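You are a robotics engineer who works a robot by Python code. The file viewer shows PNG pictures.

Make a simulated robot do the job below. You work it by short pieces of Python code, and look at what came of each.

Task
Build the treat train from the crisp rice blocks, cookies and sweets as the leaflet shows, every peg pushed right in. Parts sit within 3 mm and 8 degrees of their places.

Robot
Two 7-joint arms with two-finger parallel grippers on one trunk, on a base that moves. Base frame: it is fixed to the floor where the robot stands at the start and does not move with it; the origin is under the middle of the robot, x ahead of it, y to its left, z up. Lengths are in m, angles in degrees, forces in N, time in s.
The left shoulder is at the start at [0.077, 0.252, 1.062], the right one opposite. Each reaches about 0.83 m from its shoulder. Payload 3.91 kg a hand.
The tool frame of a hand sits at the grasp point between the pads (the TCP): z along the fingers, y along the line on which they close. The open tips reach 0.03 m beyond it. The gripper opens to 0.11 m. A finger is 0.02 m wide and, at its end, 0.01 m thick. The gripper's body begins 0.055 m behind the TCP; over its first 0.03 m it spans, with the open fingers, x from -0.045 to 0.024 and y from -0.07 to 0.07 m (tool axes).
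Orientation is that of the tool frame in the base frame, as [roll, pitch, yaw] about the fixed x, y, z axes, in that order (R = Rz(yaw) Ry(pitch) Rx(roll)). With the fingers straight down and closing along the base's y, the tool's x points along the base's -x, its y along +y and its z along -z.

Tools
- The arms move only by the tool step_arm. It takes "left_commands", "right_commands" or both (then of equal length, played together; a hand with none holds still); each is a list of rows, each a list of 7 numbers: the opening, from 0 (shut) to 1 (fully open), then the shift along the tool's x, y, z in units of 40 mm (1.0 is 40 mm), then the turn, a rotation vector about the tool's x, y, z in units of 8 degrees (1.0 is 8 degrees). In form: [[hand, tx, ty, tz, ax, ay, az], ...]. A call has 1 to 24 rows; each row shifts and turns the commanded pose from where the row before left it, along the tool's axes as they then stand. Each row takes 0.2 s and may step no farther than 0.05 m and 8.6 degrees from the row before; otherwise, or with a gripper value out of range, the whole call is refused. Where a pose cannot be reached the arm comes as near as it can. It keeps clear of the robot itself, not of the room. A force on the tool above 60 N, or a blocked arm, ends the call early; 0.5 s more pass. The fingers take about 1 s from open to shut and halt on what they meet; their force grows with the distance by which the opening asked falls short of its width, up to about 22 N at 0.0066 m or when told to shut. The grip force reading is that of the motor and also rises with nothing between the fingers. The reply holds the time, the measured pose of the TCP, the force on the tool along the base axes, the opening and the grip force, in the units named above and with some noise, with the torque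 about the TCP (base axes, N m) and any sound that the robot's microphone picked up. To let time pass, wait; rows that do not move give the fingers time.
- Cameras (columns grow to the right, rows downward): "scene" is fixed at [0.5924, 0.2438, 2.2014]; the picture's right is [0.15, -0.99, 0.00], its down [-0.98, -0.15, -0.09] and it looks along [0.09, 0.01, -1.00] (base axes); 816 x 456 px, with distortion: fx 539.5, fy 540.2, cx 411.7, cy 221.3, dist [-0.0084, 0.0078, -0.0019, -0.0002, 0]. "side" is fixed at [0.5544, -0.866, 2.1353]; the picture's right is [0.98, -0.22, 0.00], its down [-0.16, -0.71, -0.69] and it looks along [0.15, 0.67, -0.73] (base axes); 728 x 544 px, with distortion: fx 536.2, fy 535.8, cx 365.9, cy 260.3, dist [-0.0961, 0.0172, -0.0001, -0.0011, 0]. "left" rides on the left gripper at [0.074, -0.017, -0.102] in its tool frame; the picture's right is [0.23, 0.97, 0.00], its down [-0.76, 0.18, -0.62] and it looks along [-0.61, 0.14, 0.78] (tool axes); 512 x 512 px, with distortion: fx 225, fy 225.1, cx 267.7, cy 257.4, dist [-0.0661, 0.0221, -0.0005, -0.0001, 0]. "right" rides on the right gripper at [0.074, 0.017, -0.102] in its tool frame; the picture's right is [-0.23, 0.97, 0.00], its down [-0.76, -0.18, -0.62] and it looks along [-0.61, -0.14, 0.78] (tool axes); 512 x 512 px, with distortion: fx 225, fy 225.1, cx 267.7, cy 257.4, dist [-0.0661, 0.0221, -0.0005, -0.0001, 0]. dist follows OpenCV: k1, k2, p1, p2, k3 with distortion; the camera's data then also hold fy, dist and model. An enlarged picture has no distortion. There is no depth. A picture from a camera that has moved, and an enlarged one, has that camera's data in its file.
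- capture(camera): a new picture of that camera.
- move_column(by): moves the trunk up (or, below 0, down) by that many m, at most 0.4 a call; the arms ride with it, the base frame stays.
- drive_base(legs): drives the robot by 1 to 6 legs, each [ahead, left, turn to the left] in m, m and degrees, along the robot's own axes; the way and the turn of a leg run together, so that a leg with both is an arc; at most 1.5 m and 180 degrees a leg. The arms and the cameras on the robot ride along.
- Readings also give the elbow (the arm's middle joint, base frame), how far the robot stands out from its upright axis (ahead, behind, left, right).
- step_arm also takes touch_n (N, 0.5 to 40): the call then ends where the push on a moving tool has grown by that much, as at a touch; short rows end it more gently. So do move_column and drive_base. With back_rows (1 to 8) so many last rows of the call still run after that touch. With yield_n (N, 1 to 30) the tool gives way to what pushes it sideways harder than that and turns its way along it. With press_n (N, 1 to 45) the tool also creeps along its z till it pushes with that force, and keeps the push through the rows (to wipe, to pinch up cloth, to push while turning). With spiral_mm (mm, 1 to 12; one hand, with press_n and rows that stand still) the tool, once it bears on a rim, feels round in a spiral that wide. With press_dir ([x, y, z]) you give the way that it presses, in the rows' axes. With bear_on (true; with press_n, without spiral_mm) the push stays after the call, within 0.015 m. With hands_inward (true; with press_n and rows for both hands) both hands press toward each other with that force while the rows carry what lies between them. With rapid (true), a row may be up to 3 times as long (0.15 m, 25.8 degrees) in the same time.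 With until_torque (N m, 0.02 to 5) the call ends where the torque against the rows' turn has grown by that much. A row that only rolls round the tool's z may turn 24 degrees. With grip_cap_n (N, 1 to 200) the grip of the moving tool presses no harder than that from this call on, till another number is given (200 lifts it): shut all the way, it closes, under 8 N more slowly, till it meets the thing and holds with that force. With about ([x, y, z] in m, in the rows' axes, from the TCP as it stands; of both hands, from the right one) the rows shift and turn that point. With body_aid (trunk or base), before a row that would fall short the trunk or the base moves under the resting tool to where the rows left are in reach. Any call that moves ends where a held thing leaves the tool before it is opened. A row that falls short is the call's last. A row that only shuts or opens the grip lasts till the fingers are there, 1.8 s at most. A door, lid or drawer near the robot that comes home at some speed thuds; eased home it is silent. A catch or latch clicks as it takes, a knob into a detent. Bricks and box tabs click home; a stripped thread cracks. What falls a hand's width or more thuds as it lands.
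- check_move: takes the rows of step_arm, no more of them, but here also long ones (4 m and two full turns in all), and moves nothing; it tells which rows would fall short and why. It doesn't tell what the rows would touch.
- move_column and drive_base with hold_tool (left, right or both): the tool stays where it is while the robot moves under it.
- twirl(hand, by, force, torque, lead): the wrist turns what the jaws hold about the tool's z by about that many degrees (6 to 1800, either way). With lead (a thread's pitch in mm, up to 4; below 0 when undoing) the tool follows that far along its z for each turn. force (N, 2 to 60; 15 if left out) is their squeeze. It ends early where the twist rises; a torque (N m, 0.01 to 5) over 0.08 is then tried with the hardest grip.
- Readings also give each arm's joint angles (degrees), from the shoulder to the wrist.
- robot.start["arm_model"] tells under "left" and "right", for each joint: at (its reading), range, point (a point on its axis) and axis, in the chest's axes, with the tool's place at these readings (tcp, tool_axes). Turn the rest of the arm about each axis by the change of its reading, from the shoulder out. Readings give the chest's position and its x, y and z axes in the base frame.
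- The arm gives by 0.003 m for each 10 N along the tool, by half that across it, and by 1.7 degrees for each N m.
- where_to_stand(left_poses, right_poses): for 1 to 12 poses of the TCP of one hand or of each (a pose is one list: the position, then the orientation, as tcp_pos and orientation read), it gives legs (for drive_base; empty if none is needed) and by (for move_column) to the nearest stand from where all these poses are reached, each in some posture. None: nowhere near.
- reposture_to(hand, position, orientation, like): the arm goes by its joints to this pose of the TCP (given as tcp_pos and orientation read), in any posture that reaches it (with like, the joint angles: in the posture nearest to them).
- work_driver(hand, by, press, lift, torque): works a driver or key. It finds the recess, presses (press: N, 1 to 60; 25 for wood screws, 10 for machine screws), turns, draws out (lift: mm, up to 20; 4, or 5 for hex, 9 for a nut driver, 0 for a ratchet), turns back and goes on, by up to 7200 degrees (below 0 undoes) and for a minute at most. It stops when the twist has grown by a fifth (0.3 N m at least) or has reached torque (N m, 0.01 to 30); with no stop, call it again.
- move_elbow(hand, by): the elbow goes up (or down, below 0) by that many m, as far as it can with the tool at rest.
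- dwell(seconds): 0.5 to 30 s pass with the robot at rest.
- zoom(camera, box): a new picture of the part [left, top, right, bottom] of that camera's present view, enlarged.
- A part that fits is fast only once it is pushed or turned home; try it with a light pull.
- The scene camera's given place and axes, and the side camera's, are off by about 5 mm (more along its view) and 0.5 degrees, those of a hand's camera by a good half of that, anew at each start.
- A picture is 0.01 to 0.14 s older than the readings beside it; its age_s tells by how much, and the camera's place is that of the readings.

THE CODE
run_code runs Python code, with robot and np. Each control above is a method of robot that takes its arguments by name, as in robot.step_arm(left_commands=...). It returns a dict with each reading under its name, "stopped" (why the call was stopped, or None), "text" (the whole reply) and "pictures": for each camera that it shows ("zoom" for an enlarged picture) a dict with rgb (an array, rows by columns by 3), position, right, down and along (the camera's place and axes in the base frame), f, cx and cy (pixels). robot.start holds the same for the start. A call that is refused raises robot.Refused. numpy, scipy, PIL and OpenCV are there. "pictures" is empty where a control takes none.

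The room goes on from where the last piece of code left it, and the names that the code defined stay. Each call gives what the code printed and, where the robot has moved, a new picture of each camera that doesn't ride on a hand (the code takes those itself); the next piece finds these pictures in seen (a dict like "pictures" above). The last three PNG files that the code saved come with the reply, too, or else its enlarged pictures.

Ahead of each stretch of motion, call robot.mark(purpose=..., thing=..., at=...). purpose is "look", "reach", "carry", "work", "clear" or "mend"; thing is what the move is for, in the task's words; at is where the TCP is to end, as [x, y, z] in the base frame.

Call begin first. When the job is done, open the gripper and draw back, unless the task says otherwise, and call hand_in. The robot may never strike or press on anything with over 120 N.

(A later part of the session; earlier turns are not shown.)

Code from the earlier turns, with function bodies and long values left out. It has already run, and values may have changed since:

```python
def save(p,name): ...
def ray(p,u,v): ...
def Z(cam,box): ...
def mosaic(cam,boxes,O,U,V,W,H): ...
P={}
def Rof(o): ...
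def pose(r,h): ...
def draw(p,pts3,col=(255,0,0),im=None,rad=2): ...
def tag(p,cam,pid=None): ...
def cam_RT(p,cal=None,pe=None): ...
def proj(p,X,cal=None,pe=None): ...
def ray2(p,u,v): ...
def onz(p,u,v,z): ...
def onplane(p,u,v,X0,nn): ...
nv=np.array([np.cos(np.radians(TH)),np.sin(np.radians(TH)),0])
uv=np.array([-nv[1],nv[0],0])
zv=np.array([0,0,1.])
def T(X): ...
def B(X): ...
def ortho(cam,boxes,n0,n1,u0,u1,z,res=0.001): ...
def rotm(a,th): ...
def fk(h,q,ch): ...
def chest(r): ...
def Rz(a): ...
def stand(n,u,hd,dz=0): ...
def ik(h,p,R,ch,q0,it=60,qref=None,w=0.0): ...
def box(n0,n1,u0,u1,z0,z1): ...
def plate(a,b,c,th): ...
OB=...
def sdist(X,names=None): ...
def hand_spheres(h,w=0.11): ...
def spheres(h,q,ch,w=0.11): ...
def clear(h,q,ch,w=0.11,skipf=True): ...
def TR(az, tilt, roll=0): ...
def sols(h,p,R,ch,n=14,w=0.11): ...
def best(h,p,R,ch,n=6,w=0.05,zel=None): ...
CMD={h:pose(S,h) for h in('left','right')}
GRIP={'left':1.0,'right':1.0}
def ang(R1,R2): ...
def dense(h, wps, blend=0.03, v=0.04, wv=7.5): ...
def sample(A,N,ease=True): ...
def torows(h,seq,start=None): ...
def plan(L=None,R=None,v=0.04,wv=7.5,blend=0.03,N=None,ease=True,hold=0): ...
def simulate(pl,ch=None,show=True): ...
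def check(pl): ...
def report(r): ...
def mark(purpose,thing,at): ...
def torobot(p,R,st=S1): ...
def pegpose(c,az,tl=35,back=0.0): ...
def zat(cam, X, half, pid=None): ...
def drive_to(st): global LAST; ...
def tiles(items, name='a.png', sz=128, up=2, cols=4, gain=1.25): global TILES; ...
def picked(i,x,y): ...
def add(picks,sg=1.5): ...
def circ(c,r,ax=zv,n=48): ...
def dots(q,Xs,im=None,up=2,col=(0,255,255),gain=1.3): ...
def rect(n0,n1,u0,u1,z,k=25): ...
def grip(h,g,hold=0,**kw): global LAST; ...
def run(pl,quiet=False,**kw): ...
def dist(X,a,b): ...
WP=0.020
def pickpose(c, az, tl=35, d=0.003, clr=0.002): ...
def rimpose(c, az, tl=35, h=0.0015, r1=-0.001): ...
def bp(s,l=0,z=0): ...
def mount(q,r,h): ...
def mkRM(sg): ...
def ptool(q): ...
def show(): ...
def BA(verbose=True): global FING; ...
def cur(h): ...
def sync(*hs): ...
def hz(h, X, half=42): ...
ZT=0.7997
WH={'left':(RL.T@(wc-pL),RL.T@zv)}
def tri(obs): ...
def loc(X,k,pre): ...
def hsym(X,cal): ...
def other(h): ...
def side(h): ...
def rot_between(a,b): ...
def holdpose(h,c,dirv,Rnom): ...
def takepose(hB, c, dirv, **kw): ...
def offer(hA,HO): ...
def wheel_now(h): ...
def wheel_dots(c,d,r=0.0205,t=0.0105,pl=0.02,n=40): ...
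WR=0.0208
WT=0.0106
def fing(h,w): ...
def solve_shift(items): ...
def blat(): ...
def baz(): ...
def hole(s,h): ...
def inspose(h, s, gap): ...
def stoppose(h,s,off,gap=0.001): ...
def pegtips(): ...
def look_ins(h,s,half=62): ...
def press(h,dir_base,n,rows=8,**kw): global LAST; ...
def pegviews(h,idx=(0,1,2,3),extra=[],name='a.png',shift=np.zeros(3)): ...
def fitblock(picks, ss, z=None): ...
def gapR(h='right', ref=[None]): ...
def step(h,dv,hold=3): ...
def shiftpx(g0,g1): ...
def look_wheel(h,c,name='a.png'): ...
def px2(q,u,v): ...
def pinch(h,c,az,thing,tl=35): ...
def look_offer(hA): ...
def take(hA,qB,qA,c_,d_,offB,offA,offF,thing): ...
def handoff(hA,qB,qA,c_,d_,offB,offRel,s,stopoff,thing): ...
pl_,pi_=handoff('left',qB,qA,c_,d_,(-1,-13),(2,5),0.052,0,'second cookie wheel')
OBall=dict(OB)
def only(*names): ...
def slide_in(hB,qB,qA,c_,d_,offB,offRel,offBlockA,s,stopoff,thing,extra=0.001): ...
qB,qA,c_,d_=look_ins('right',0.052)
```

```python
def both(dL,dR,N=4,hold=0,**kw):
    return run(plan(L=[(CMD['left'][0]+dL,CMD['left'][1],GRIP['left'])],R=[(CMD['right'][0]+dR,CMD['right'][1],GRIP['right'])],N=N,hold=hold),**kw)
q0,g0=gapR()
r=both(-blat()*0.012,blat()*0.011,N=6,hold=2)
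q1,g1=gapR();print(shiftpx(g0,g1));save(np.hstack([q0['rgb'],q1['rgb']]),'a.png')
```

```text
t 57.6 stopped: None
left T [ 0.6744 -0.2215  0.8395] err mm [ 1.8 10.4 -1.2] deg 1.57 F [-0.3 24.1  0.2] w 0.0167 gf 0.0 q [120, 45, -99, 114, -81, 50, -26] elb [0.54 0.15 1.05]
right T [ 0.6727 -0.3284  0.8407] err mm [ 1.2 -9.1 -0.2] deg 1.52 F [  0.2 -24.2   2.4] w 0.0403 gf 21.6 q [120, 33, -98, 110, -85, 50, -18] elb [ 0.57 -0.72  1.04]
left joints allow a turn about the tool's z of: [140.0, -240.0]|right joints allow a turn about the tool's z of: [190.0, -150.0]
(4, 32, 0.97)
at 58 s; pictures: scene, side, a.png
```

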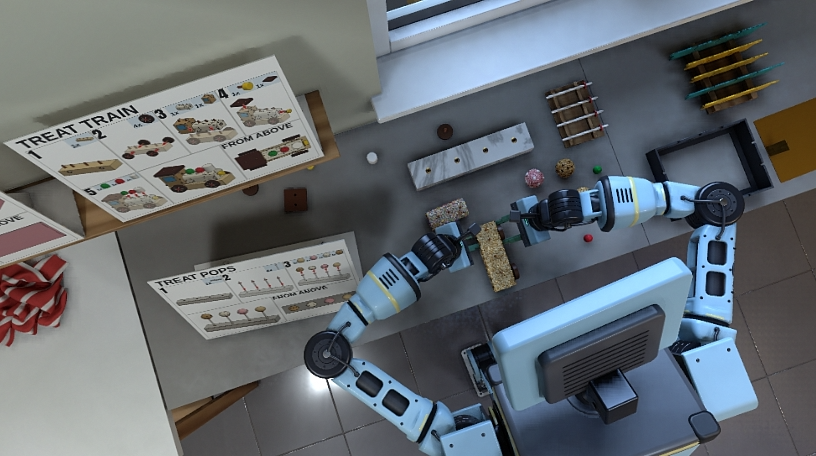

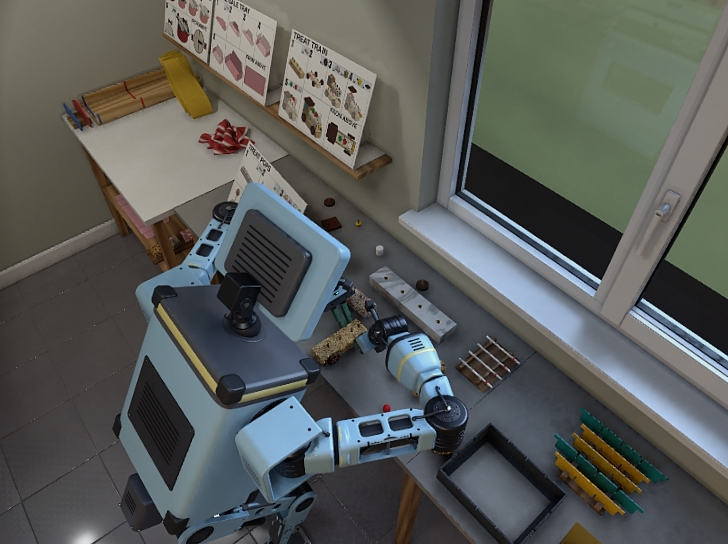

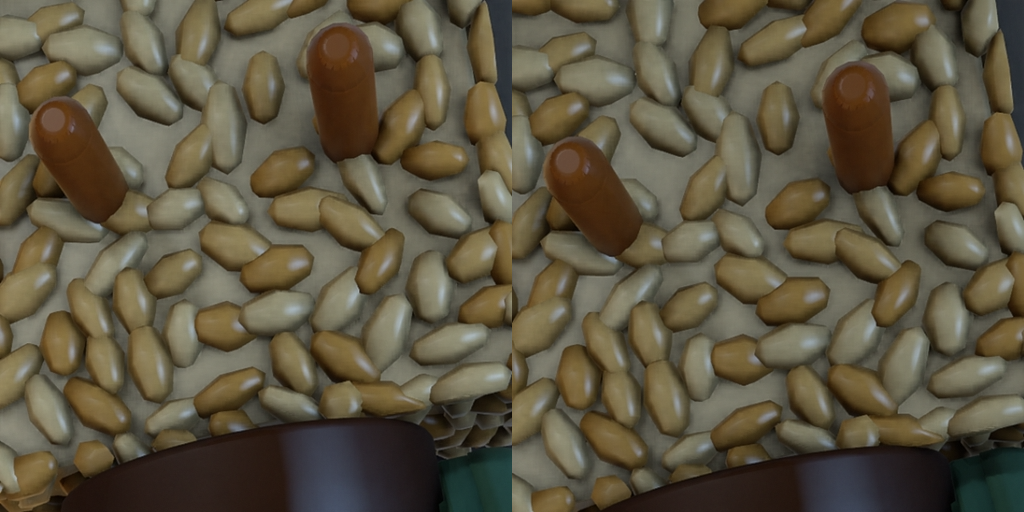

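```python
mark('clear','second cookie wheel',CMD['right'][0]-blat()*0.009)
r=both(blat()*0.0115,-blat()*0.0085,N=4)
q1,g1=gapR()
r=grip('right',0.52)
q2,g2_=gapR();print(shiftpx(g1,g2_));save(np.hstack([q1['rgb'],q2['rgb']]),'a.png')
cw=hole(0.052,'right')-blat()*0.0008
qw=hz('right',cw+uv*0.008,66);save(dots(qw,np.vstack([wheel_dots(cw,blat(),WR,0.0102)]+[circ(p,0.0015,zv,6) for p in pegtips()]),gain=1.6),'b.png')
cw1=hole(-0.052,'right')-blat()*0.0008
qw=hz('right',cw1,45);save(dots(qw,np.vstack([wheel_dots(cw1,blat(),WR,0.0102)]+[circ(p,0.0015,zv,6) for p in pegtips()]),gain=1.6),'c.png')
```

```text
t 58.8 stopped: None
left T [ 0.671  -0.2209  0.8411] err mm [-1.7 -0.6  0.4] deg 0.22 F [-1.4 -0.3 -0.5] w 0.0167 gf 0.0 q [120, 46, -98, 114, -80, 50, -28] elb [0.54 0.16 1.04]
right T [ 0.6723 -0.3271  0.8409] err mm [ 0.8  0.8 -0. ] deg 0.17 F [0.6 0.7 0.4] w 0.0403 gf 21.7 q [119, 34, -97, 110, -85, 49, -18] elb [ 0.57 -0.73  1.04]
left joints allow a turn about the tool's z of: [140.0, -240.0]|right joints allow a turn about the tool's z of: [250.0, -150.0]
t 59.4 stopped: None
left T [ 0.6711 -0.221   0.841 ] err mm [-1.6 -0.6  0.3] deg 0.21 F [-0.5  0.1  0. ] w 0.0167 gf 0.1 q [120, 46, -98, 114, -80, 50, -28] elb [0.54 0.16 1.04]
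right T [ 0.6724 -0.3271  0.8409] err mm [ 0.9  0.7 -0. ] deg 0.27 F [-0.   0.4  0. ] w 0.0574 gf 0.1 q [119, 34, -97, 110, -85, 49, -18] elb [ 0.57 -0.73  1.04]
right joints allow a turn about the tool's z of: [250.0, -150.0]
(-2, 0, 0.99)
at 59 s; pictures: scene, side, a.png, b.png, c.png
```

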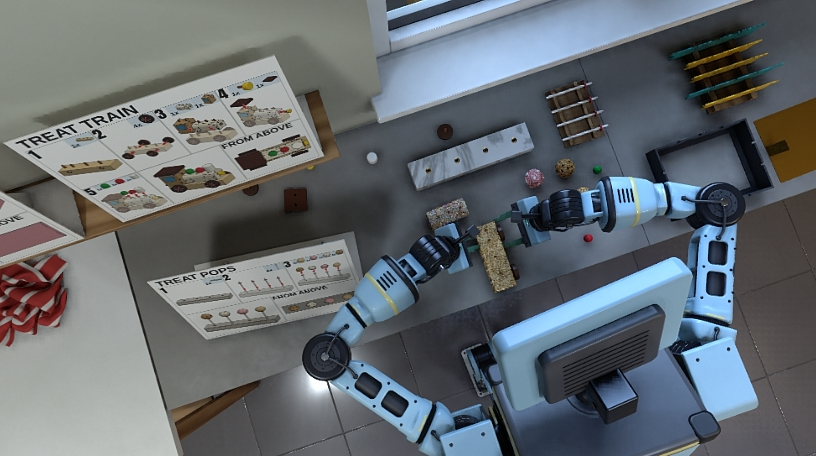

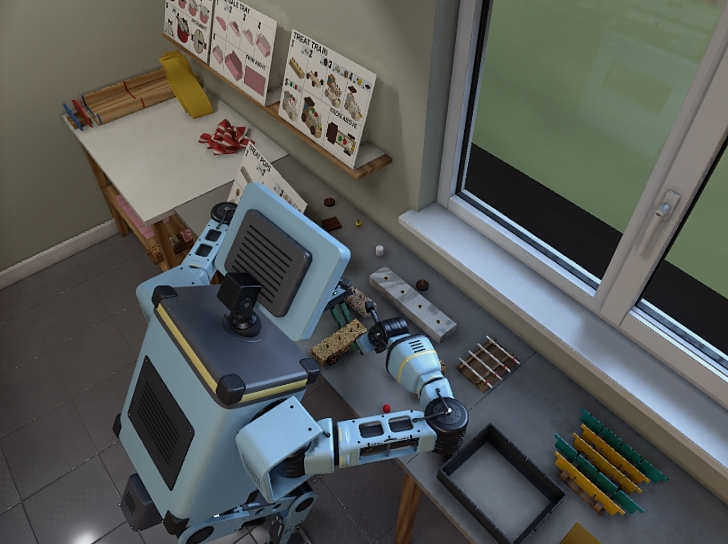

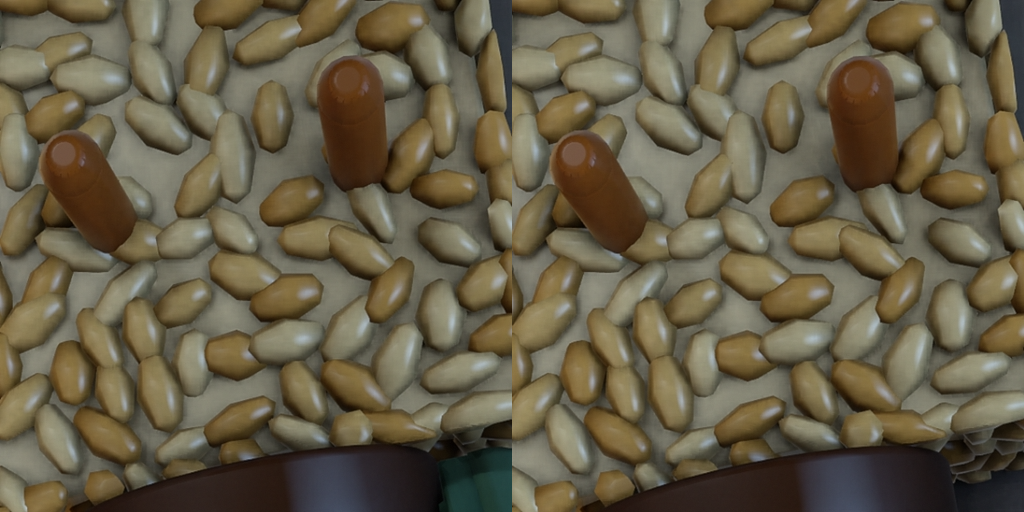

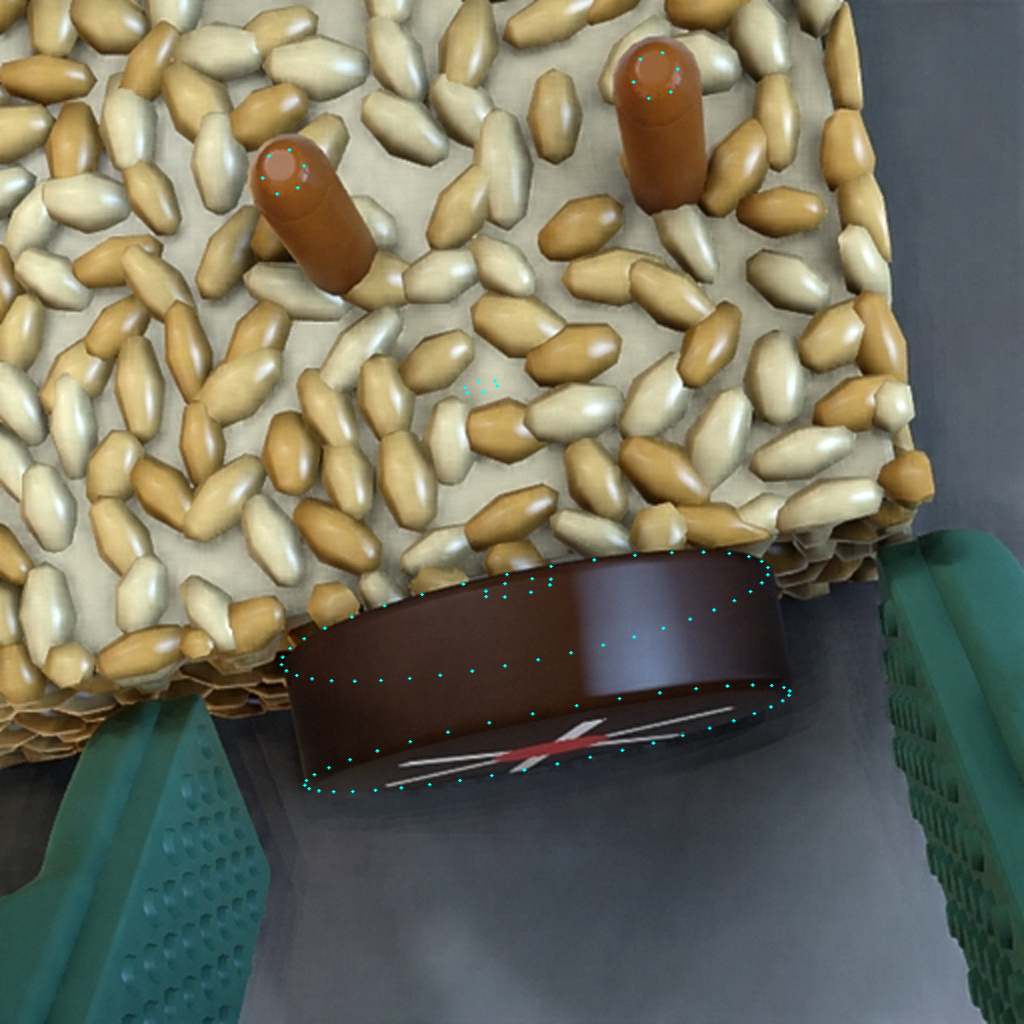

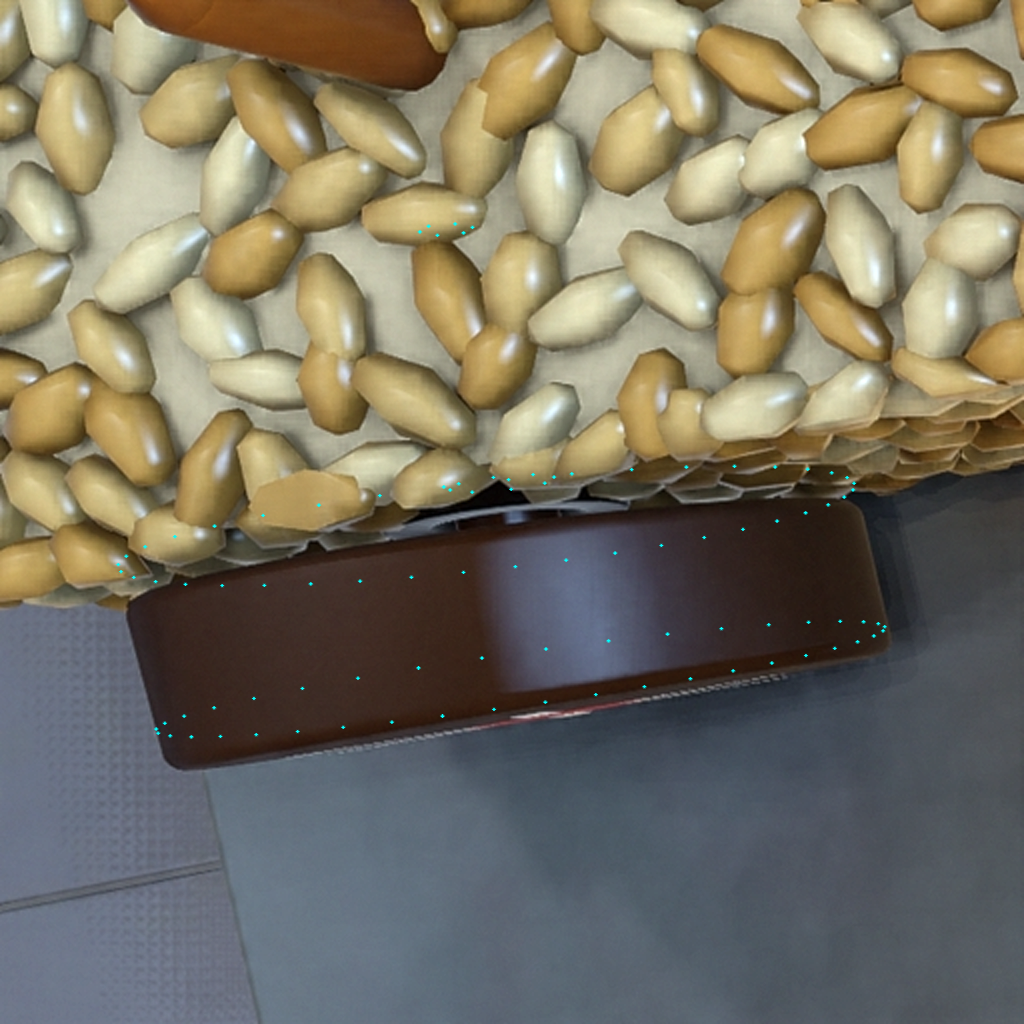

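```python
sync()
wC=P['wC_tip']*[1,1,0]+zv*(ZT+WT);print(T(wC))
HO=B([.585,-.255,.925])
WH['right']=(np.array([-0.0085,0,0.033]),np.array([0.5736,0,-0.8192]))
(pa_,Ra_),(pb_,Rb_),dv=offer('right',HO)
OBall['block']=box(.533,.706,-.315,-.245,.8,.85);only()
for az in(10,20,30):
    pA,RA=pickpose(wC,az);p0,R0=CMD['left'];p1,R1=CMD['right']
    pl_=plan(R=[(p1-uv*0.02+zv*0.03,R1,0.52),(B([.76,-.33,.93]),TR(55,35),0.4),(pA-RA[:,2]*0.07,RA,0.22),(pA-RA[:,2]*0.016,RA,0.22)],L=[(p0+uv*0.015+zv*0.035-nv*0.01,R0,0.15),(pb_-Rb_[:,2]*0.03,Rb_,0.54)])
    print(az)
    for nm in('sill','bar','balls','pops'): only(nm);simulate(pl_)
    only()
check(pl_)
```

```text
[ 0.97066049 -0.26391255  0.8103    ]
10
left 15 rows; clearance (0.255, 'sill', 'hand9', 0) ik err 0.0001 [88, 70, -73, 130, -31, 30, -81] elbow [0.41 0.24 0.99]
right 15 rows; clearance (0.019, 'sill', 'hand26', 14) ik err 0.0001 [121, -10, -101, 35, -105, 55, 42] elbow [ 0.6  -0.48  1.05]
left 15 rows; clearance (0.109, 'bar', 'hand8', 0) ik err 0.0001 [88, 70, -73, 130, -31, 30, -81] elbow [0.41 0.24 0.99]
right 15 rows; clearance (0.024, 'bar', 'hand2', 14) ik err 0.0001 [121, -10, -101, 35, -105, 55, 42] elbow [ 0.6  -0.48  1.05]
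left 15 rows; clearance (0.177, 'balls', 'hand0', 0) ik err 0.0001 [88, 70, -73, 130, -31, 30, -81] elbow [0.41 0.24 0.99]
right 15 rows; clearance (0.028, 'balls', 'hand18', 0) ik err 0.0001 [121, -10, -101, 35, -105, 55, 42] elbow [ 0.6  -0.48  1.05]
left 15 rows; clearance (0.055, 'pops', 'fore35', 0) ik err 0.0001 [88, 70, -73, 130, -31, 30, -81] elbow [0.41 0.24 0.99]
right 15 rows; clearance (0.3, 'pops', 'hand9', 11) ik err 0.0001 [121, -10, -101, 35, -105, 55, 42] elbow [ 0.6  -0.48  1.05]
20
left 14 rows; clearance (0.255, 'sill', 'hand9', 0) ik err 0.0001 [88, 70, -73, 130, -31, 30, -81] elbow [0.41 0.24 0.99]
right 14 rows; clearance (0.015, 'sill', 'hand26', 13) ik err 0.0001 [120, -6, -99, 38, -101, 51, 30] elbow [ 0.61 -0.5   1.05]
left 14 rows; clearance (0.109, 'bar', 'hand8', 0) ik err 0.0001 [88, 70, -73, 130, -31, 30, -81] elbow [0.41 0.24 0.99]
right 14 rows; clearance (0.023, 'bar', 'hand2', 13) ik err 0.0001 [120, -6, -99, 38, -101, 51, 30] elbow [ 0.61 -0.5   1.05]
left 14 rows; clearance (0.177, 'balls', 'hand0', 0) ik err 0.0001 [88, 70, -73, 130, -31, 30, -81] elbow [0.41 0.24 0.99]
right 14 rows; clearance (0.027, 'balls', 'hand18', 0) ik err 0.0001 [120, -6, -99, 38, -101, 51, 30] elbow [ 0.61 -0.5   1.05]
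left 14 rows; clearance (0.056, 'pops', 'fore35', 0) ik err 0.0001 [88, 70, -73, 130, -31, 30, -81] elbow [0.41 0.24 0.99]
right 14 rows; clearance (0.313, 'pops', 'hand9', 10) ik err 0.0001 [120, -6, -99, 38, -101, 51, 30] elbow [ 0.61 -0.5   1.05]
30
left 13 rows; clearance (0.255, 'sill', 'hand9', 0) ik err 0.0001 [89, 70, -73, 130, -31, 30, -81] elbow [0.41 0.25 0.99]
right 13 rows; clearance (0.011, 'sill', 'hand26', 12) ik err 0.0001 [120, -4, -97, 37, -95, 50, 14] elbow [ 0.61 -0.51  1.04]
left 13 rows; clearance (0.109, 'bar', 'hand8', 0) ik err 0.0001 [89, 70, -73, 130, -31, 30, -81] elbow [0.41 0.25 0.99]
right 13 rows; clearance (0.021, 'bar', 'hand2', 12) ik err 0.0001 [120, -4, -97, 37, -95, 50, 14] elbow [ 0.61 -0.51  1.04]
left 13 rows; clearance (0.177, 'balls', 'hand0', 0) ik err 0.0001 [89, 70, -73, 130, -31, 30, -81] elbow [0.41 0.25 0.99]
right 13 rows; clearance (0.028, 'balls', 'hand18', 0) ik err 0.0001 [120, -4, -97, 37, -95, 50, 14] elbow [ 0.61 -0.51  1.04]
left 13 rows; clearance (0.056, 'pops', 'fore35', 0) ik err 0.0001 [89, 70, -73, 130, -31, 30, -81] elbow [0.41 0.25 0.99]
right 13 rows; clearance (0.327, 'pops', 'hand9', 9) ik err 0.0001 [120, -4, -97, 37, -95, 50, 14] elbow [ 0.61 -0.51  1.04]
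every row is in reach
at 59 s; pictures: scene, side
```

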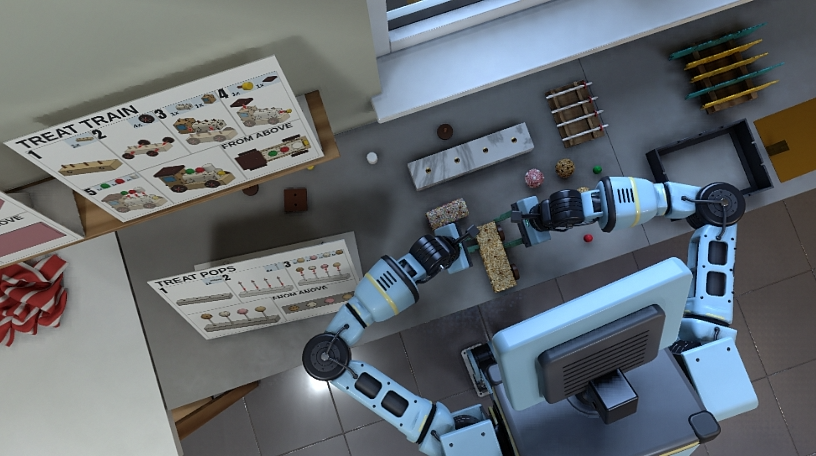

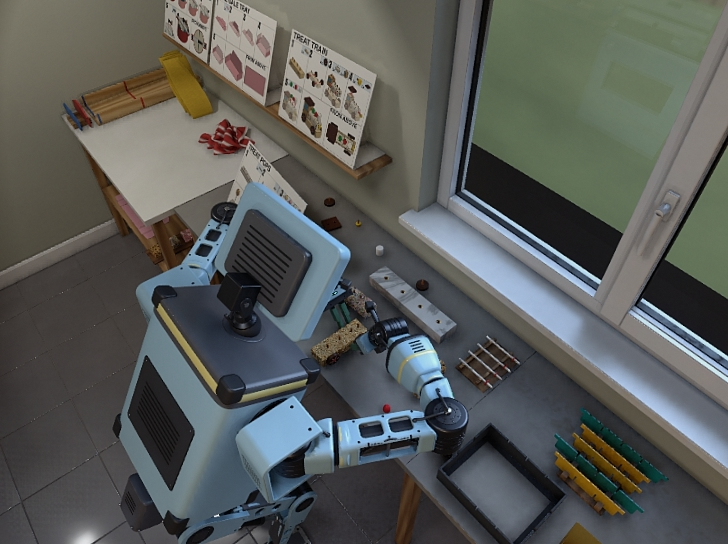

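```python
pA,RA=pickpose(wC,10)
pl_=plan(R=[(p1-uv*0.02+zv*0.03,R1,0.52),(B([.76,-.33,.93]),TR(50,35),0.4),(pA-RA[:,2]*0.07,RA,0.22),(pA-RA[:,2]*0.018,RA,0.22)],L=[(p0+uv*0.015+zv*0.035-nv*0.01,R0,0.15),(pb_-Rb_[:,2]*0.03,Rb_,0.54)])
mark('reach','third cookie wheel',pA)
r=run(pl_)
qw=look_wheel('right',wC)
save(robot.capture(camera='right')['pictures']['right'],'b.png')
p,R=cur('right');qs=zat('scene',p+R@[0.085,0.019,-0.115],40);save(dots(qs,np.array([B([0.999,u,0.979]) for u in np.arange(-.4,-.1,.01)]+[p+R@[0.085,0.019,-0.115]]),up=1),'c.png')
```

```text
t 63.1 stopped: None
left T [ 0.5852 -0.1951  0.9236] err mm [ 0.2 -1.3 -0.2] deg 0.07 F [-0.1  0.4 -0.2] w 0.0597 gf 0.0 q [88, 69, -73, 130, -32, 30, -81] elb [0.41 0.24 0.99]
right T [ 0.948  -0.2693  0.8565] err mm [-0.6 -1.5 -0.9] deg 0.11 F [-1.   0.3  0.7] w 0.0246 gf 0.0 q [120, -9, -100, 36, -107, 55, 43] elb [ 0.6  -0.48  1.05]
left joints allow a turn about the tool's z of: [120.0, -310.0]|right joints allow a turn about the tool's z of: [130.0, -210.0]
at 63 s; pictures: scene, side, a.png, b.png, c.png
```

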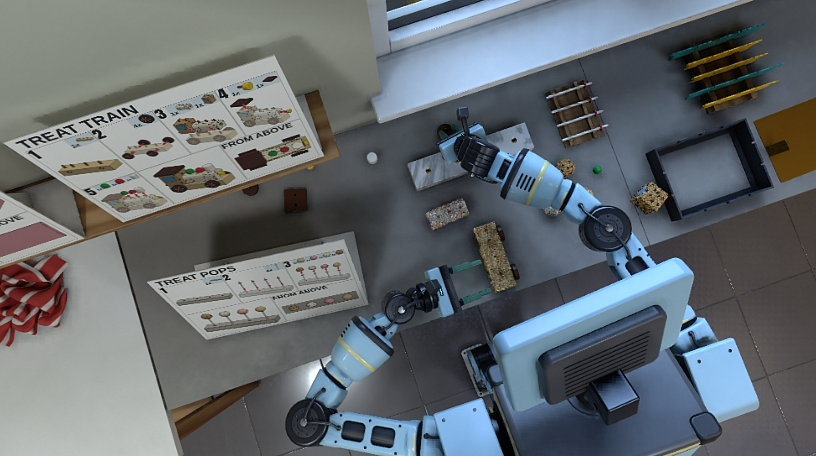

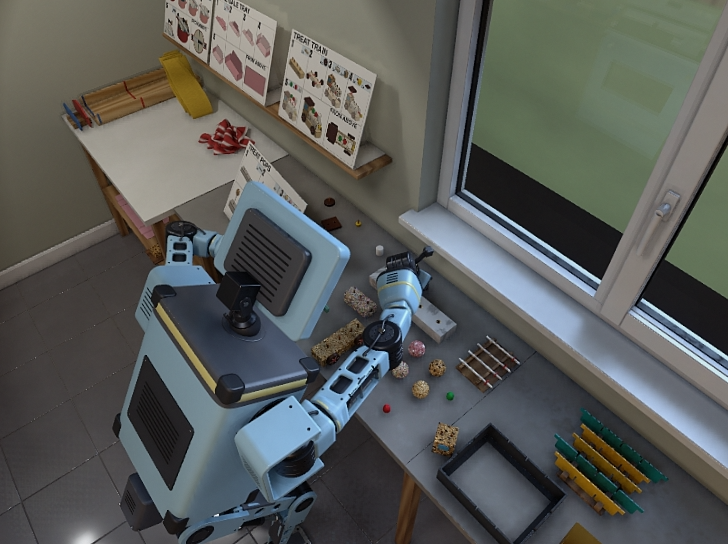

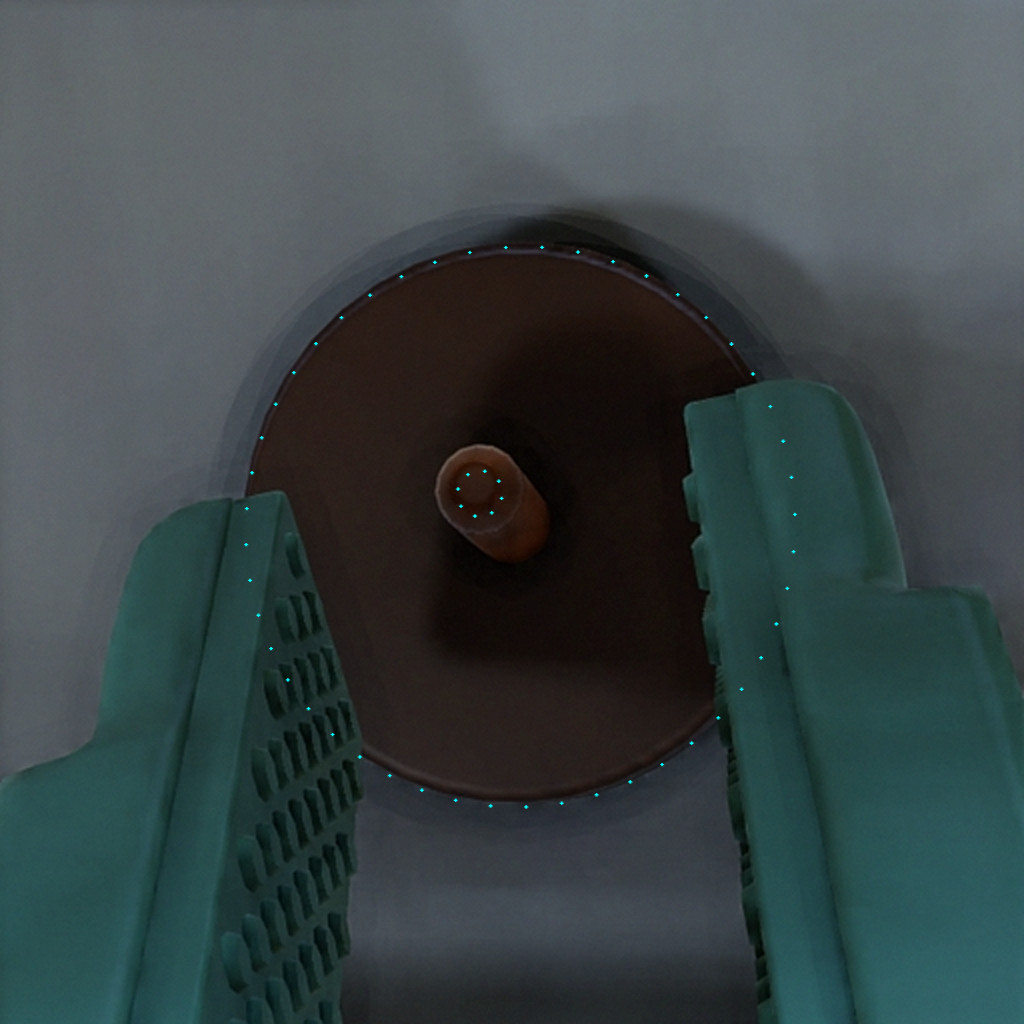

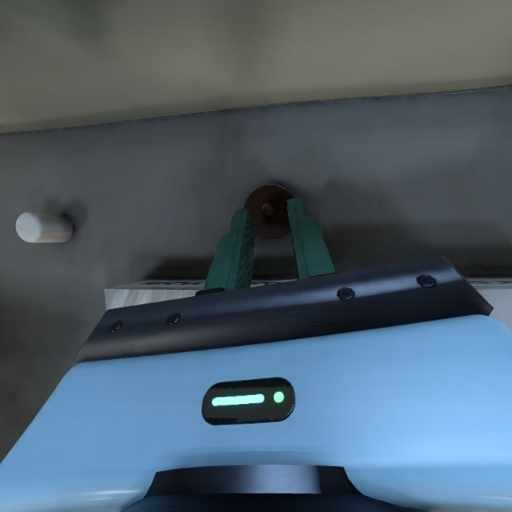

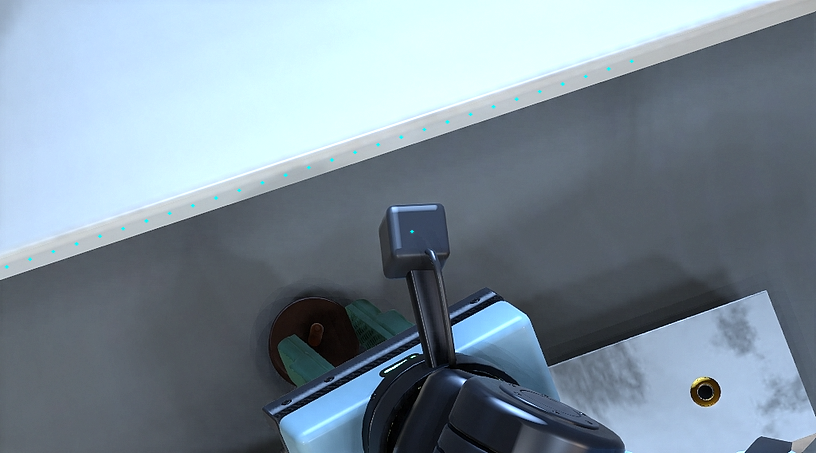

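```python
MARSH1=hz('right',P['marsh'],45)
wC=onz(*px2(qw,476,487),ZT+WT+WP)-zv*WP;print(T(wC))
r=pinch('right',wC,10,'third cookie wheel')
assert 0.003<r['right_gripper_width']<0.007
sync();(pa_,Ra_),(pb_,Rb_),dv=offer('right',HO)
p0,R0=CMD['right']
pl_=plan(R=[(p0+zv*0.065-nv*0.016,R0,0),(B([.80,-.32,.945]),TR(40,45),0),(B([.63,-.33,.945]),TR(85,75),0),(pa_,Ra_,0)],blend=0.03)
for nm in('sill','bar','balls','tray'): only(nm);simulate(pl_)
only();check(pl_)
mark('carry','third cookie wheel',pa_)
r=run(pl_)
qB,qA,c_,d_=look_offer('right')
```

```text
[ 0.97107213 -0.26369193  0.8103    ]
t 65.2 stopped: None
left T [ 0.5852 -0.1951  0.9235] err mm [ 0.2 -1.3 -0.3] deg 0.05 F [ 0.1  0.3 -1.2] w 0.0597 gf 0.1 q [88, 70, -73, 130, -32, 30, -81] elb [0.41 0.25 0.99]
right T [ 0.9597 -0.2662  0.8441] err mm [ 0.4 -0.5  1.5] deg 0.31 F [ 0.2 -0.8 -0.3] w 0.0047 gf 21.9 q [116, -16, -88, 20, -113, 54, 32] elb [ 0.59 -0.44  1.03]
right joints allow a turn about the tool's z of: [0.0, -170.0]
at [ 0.8 -0.5  1. ]
(array([-0.00981084,  0.        ,  0.03381739]), array([ 5.71805309e-01, -1.36964409e-04, -8.20389340e-01]))
right 17 rows; clearance (0.013, 'sill', 'hand26', 0) ik err 0.0002 [104, 45, -88, 129, -74, 12, -33] elbow [ 0.52 -0.78  0.98]
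right 17 rows; clearance (0.033, 'bar', 'hand2', 0) ik err 0.0002 [104, 45, -88, 129, -74, 12, -33] elbow [ 0.52 -0.78  0.98]
right 17 rows; clearance (0.066, 'balls', 'hand18', 14) ik err 0.0002 [104, 45, -88, 129, -74, 12, -33] elbow [ 0.52 -0.78  0.98]
right 17 rows; clearance (0.054, 'tray', 'elbow32', 16) ik err 0.0002 [104, 45, -88, 129, -74, 12, -33] elbow [ 0.52 -0.78  0.98]
every row is in reach
t 69.1 stopped: None
left T [ 0.5852 -0.1952  0.9237] err mm [-0.2 -1.3 -0.2] deg 0.09 F [-0.9 -0.2 -0.6] w 0.0597 gf 0.1 q [88, 70, -73, 130, -32, 30, -81] elb [0.41 0.25 0.99]
right T [ 0.5852 -0.2843  0.9405] err mm [ 0.2  2.2 -0.1] deg 0.31 F [-0.3 -1.  -1.2] w 0.0047 gf 21.5 q [98, 44, -81, 129, -80, 16, -28] elb [ 0.52 -0.77  0.96]
right joints allow a turn about the tool's z of: [350.0, -140.0]
other fingers predicted [[764.0, 399.0], [295.0, 499.0], [756.0, 283.0], [243.0, 397.0]]
at 69 s; pictures: scene, side, a.png, b.png
```

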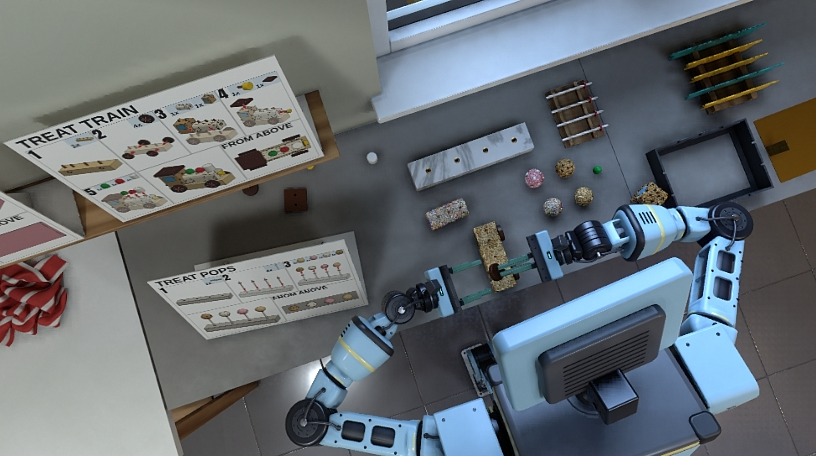

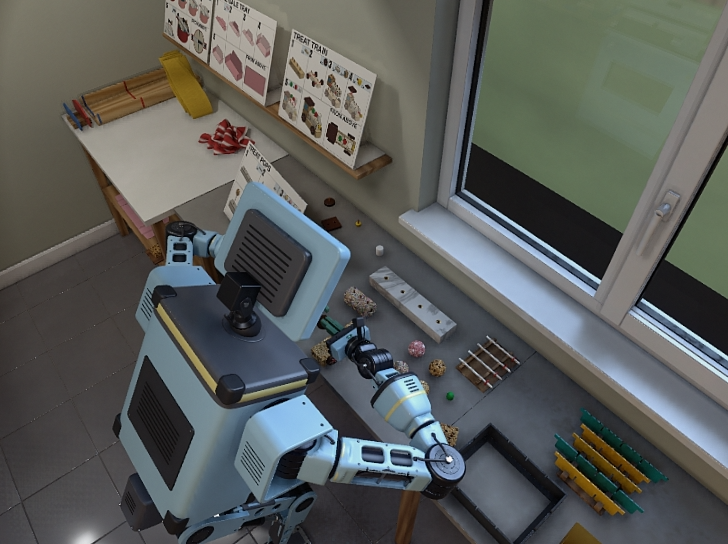

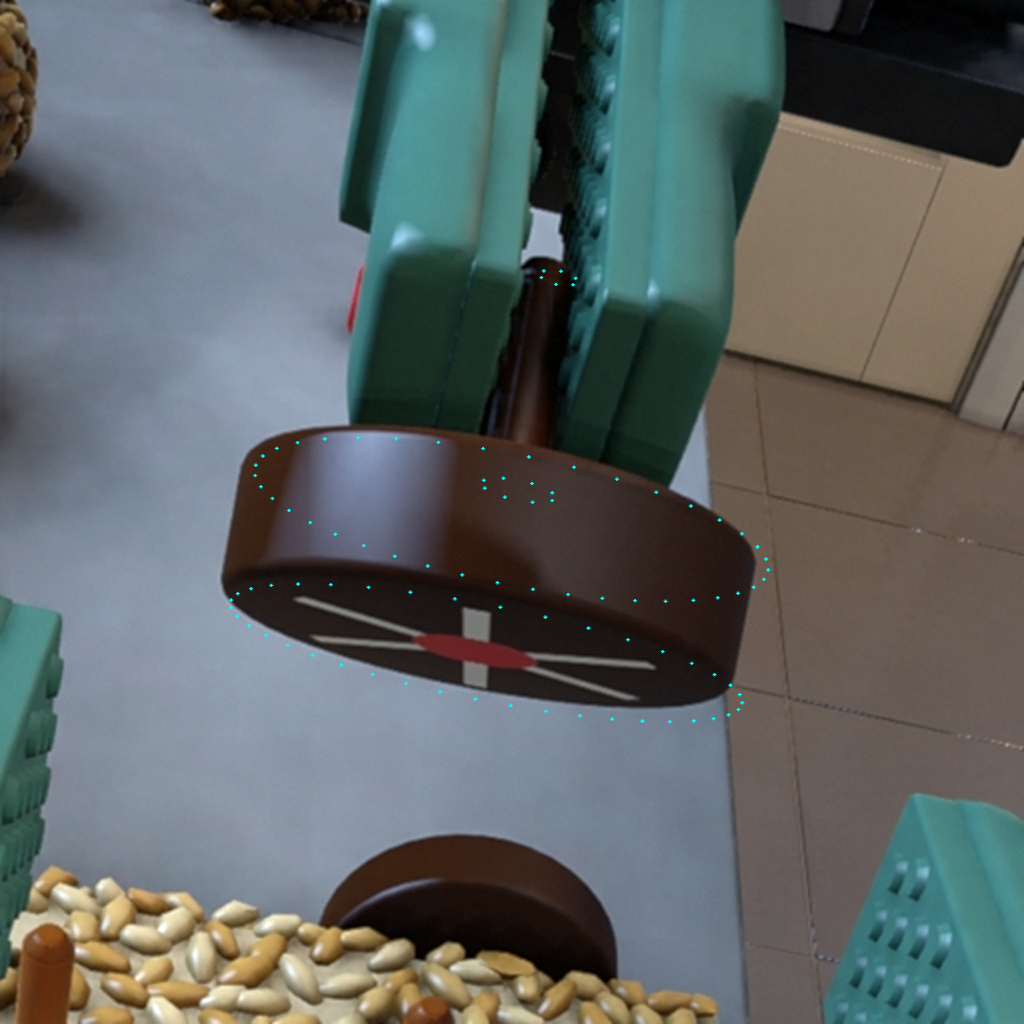

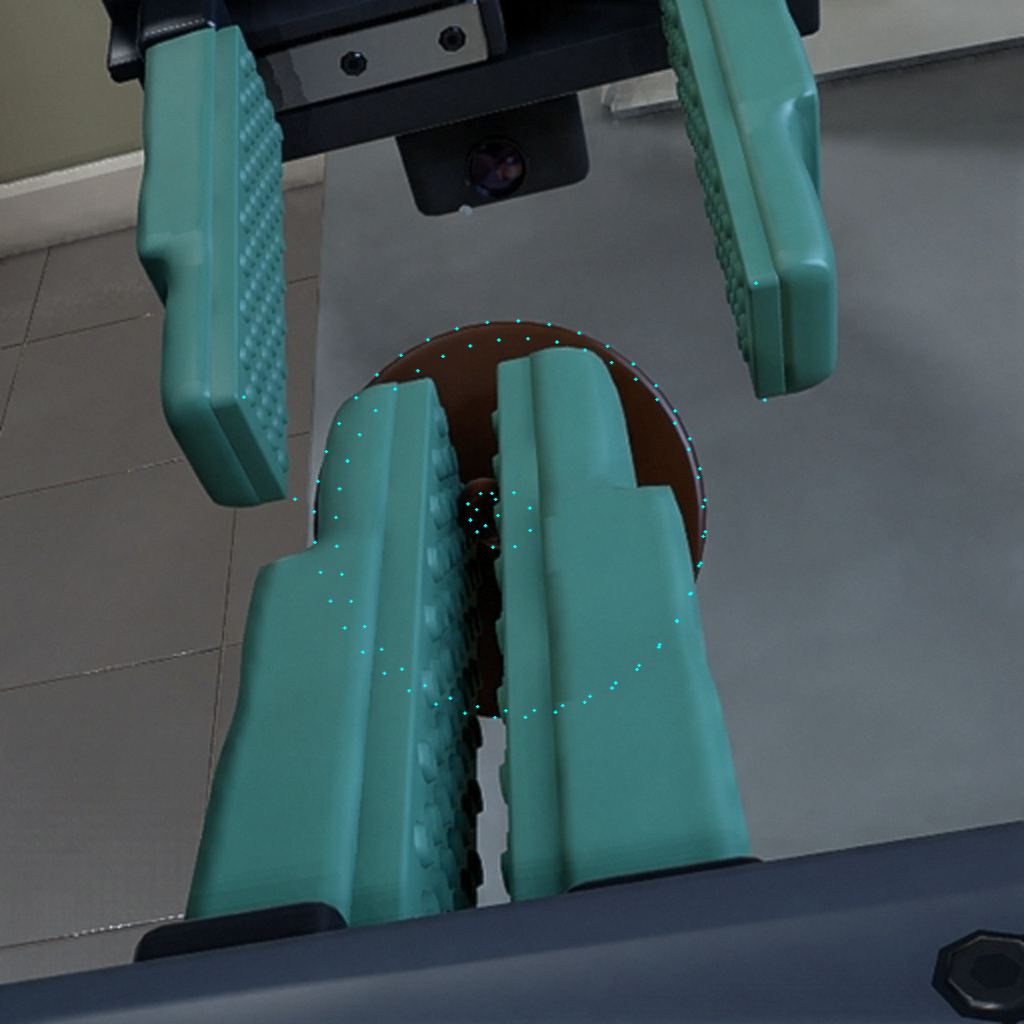

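```python
qB,qA,c_,d_=take('right',qB,qA,c_,d_,(-12,-11),(0,0),(-7,0),'third cookie wheel')
```

```text
shift mm [0. 0. 0.] res px [0. 0.]
shift mm [ 0.98 -0.66  0.34] res px [ 1.4  0.1  1.8 -0.1]
t 71.0 stopped: None
left T [ 0.5867 -0.2216  0.9187] err mm [ 1.  -0.1 -0.5] deg 0.30 F [ 1.   0.7 -0.6] w 0.0402 gf 21.7 q [90, 65, -76, 130, -37, 26, -76] elb [0.43 0.23 0.98]
right T [ 0.5857 -0.2843  0.9401] err mm [ 0.7  2.2 -0.5] deg 0.16 F [-0.6 -0.8 -0.6] w 0.0047 gf 22.1 q [98, 44, -81, 129, -80, 16, -28] elb [ 0.52 -0.77  0.96]
left joints allow a turn about the tool's z of: [120.0, -320.0]
other fingers predicted [[728.0, 593.0], [383.0, 657.0], [714.0, 487.0], [336.0, 562.0]]
at 71 s; pictures: scene, side, a.png, b.png
```

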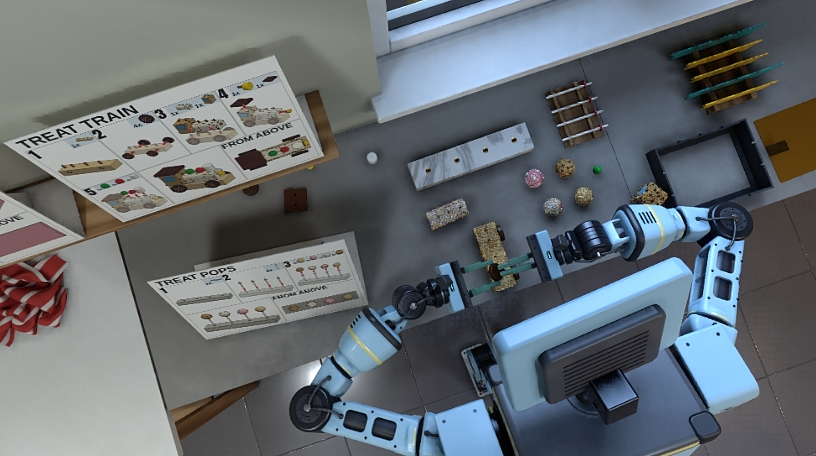

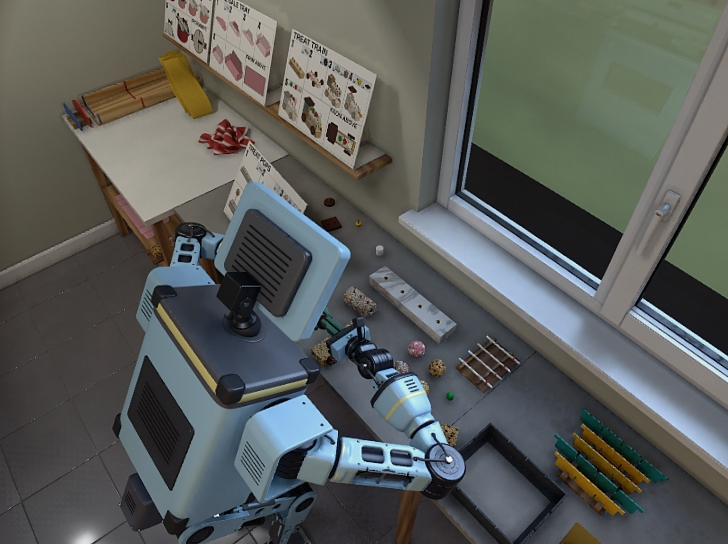

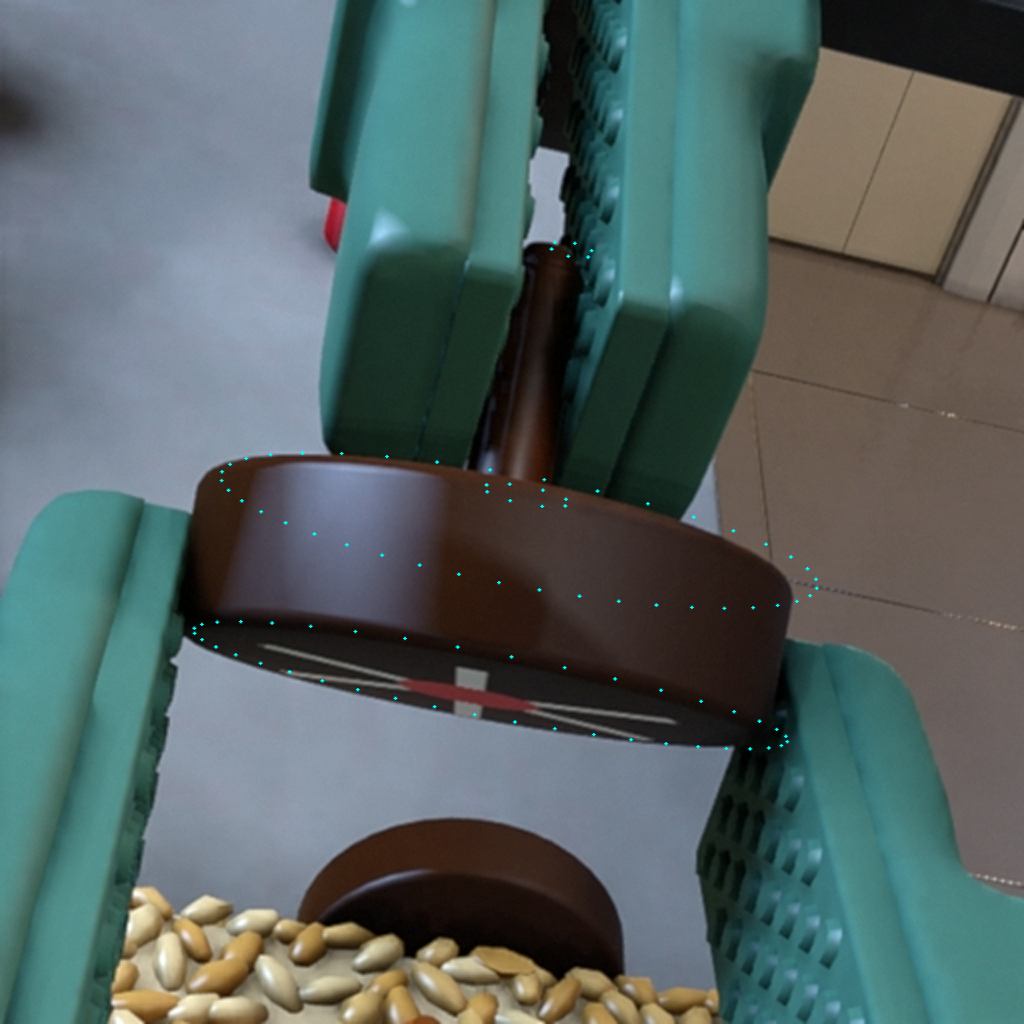

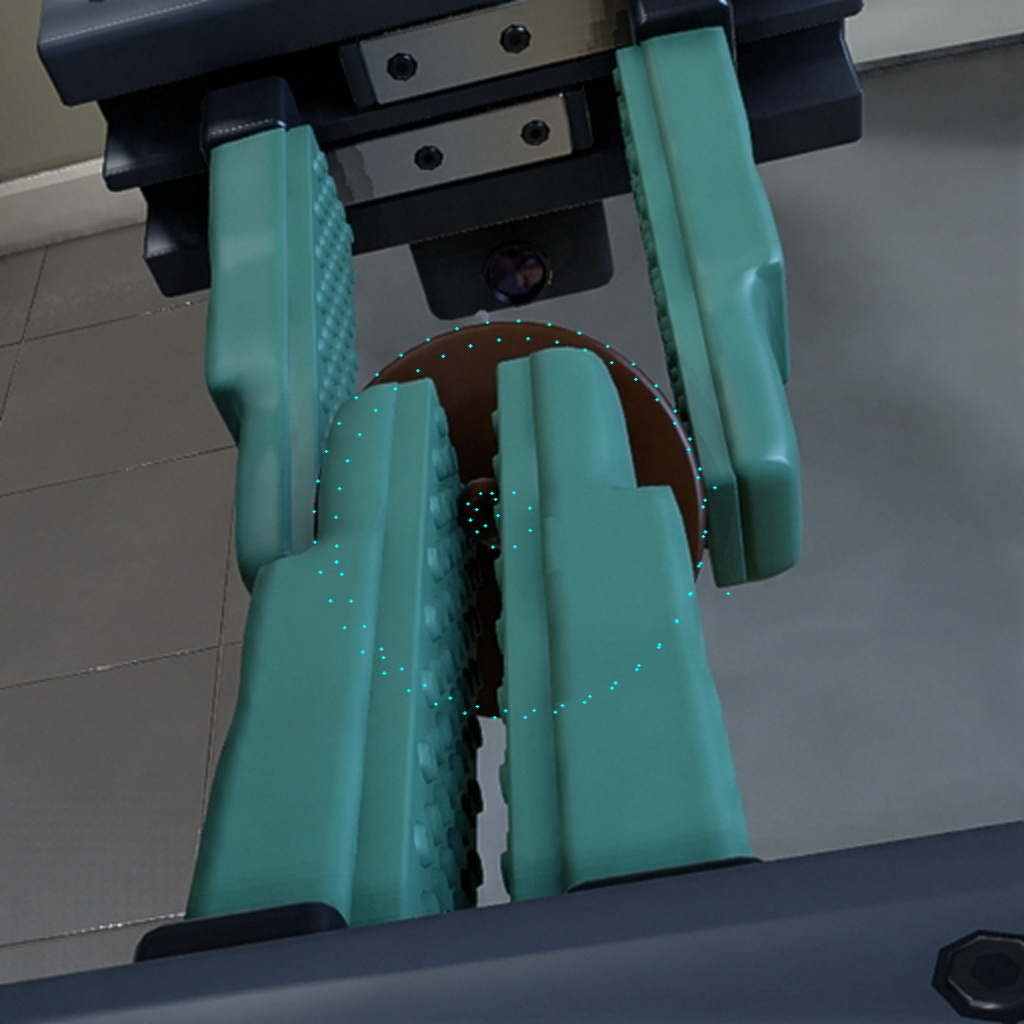

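```python
OBall.pop('block',None);only()
pl_,pi_=handoff('right',qB,qA,c_,d_,(-20,2),(9,5),-0.052,0.0128,'third cookie wheel')
mark('carry','third cookie wheel',pi_)
r=run(pl_)
qB,qA,c_,d_=look_ins('left',-0.052)
```

```text
shift mm [ 1.12 -0.32 -0.71] res px [ 1.9  0.1  2.9 -0.1]
(array([0.01170975, 0.00016162, 0.03161441]), array([ 0.81841469, -0.0038839 ,  0.57461492]))
t 71.6 stopped: None
left T [ 0.5868 -0.2216  0.9187] err mm [ 1.1 -0.1 -0.5] deg 0.30 F [-0.2 -0.2 -0.6] w 0.0402 gf 21.9 q [90, 65, -76, 130, -37, 26, -76] elb [0.43 0.23 0.98]
right T [ 0.5857 -0.2843  0.9401] err mm [ 0.7  2.2 -0.5] deg 0.21 F [-0.2 -0.4 -0.2] w 0.0167 gf 0.0 q [98, 44, -81, 129, -80, 16, -28] elb [ 0.52 -0.77  0.96]
right joints allow a turn about the tool's z of: [350.0, -140.0]
left 11 rows; clearance (0.063, 'table', 'hand8', 10) ik err 0.0002 [122, 58, -104, 136, -92, 46, -15] elbow [0.49 0.21 1.05]
right 11 rows; clearance (0.036, 'tray', 'elbow32', 0) ik err 0.0002 [116, 41, -97, 132, -102, 50, 2] elbow [ 0.54 -0.76  1.03]
t 74.2 stopped: None
left T [ 0.5667 -0.1929  0.8425] err mm [-1.5 -0.2  1.5] deg 0.11 F [0.6 0.3 0.1] w 0.0402 gf 22.1 q [122, 58, -104, 137, -92, 46, -14] elb [0.49 0.21 1.05]
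right T [ 0.5682 -0.3437  0.8404] err mm [ 1.   0.6 -0.3] deg 0.39 F [0.2 0.2 0. ] w 0.0167 gf 0.1 q [114, 41, -95, 132, -103, 52, 2] elb [ 0.54 -0.76  1.02]
left joints allow a turn about the tool's z of: [160.0, -180.0]|right joints allow a turn about the tool's z of: [170.0, -250.0]
tip - hole [-1.4  4.6  1.5] dir [-0.0038 -1.      0.0012]
at 74 s; pictures: scene, side, a.png, b.png
```

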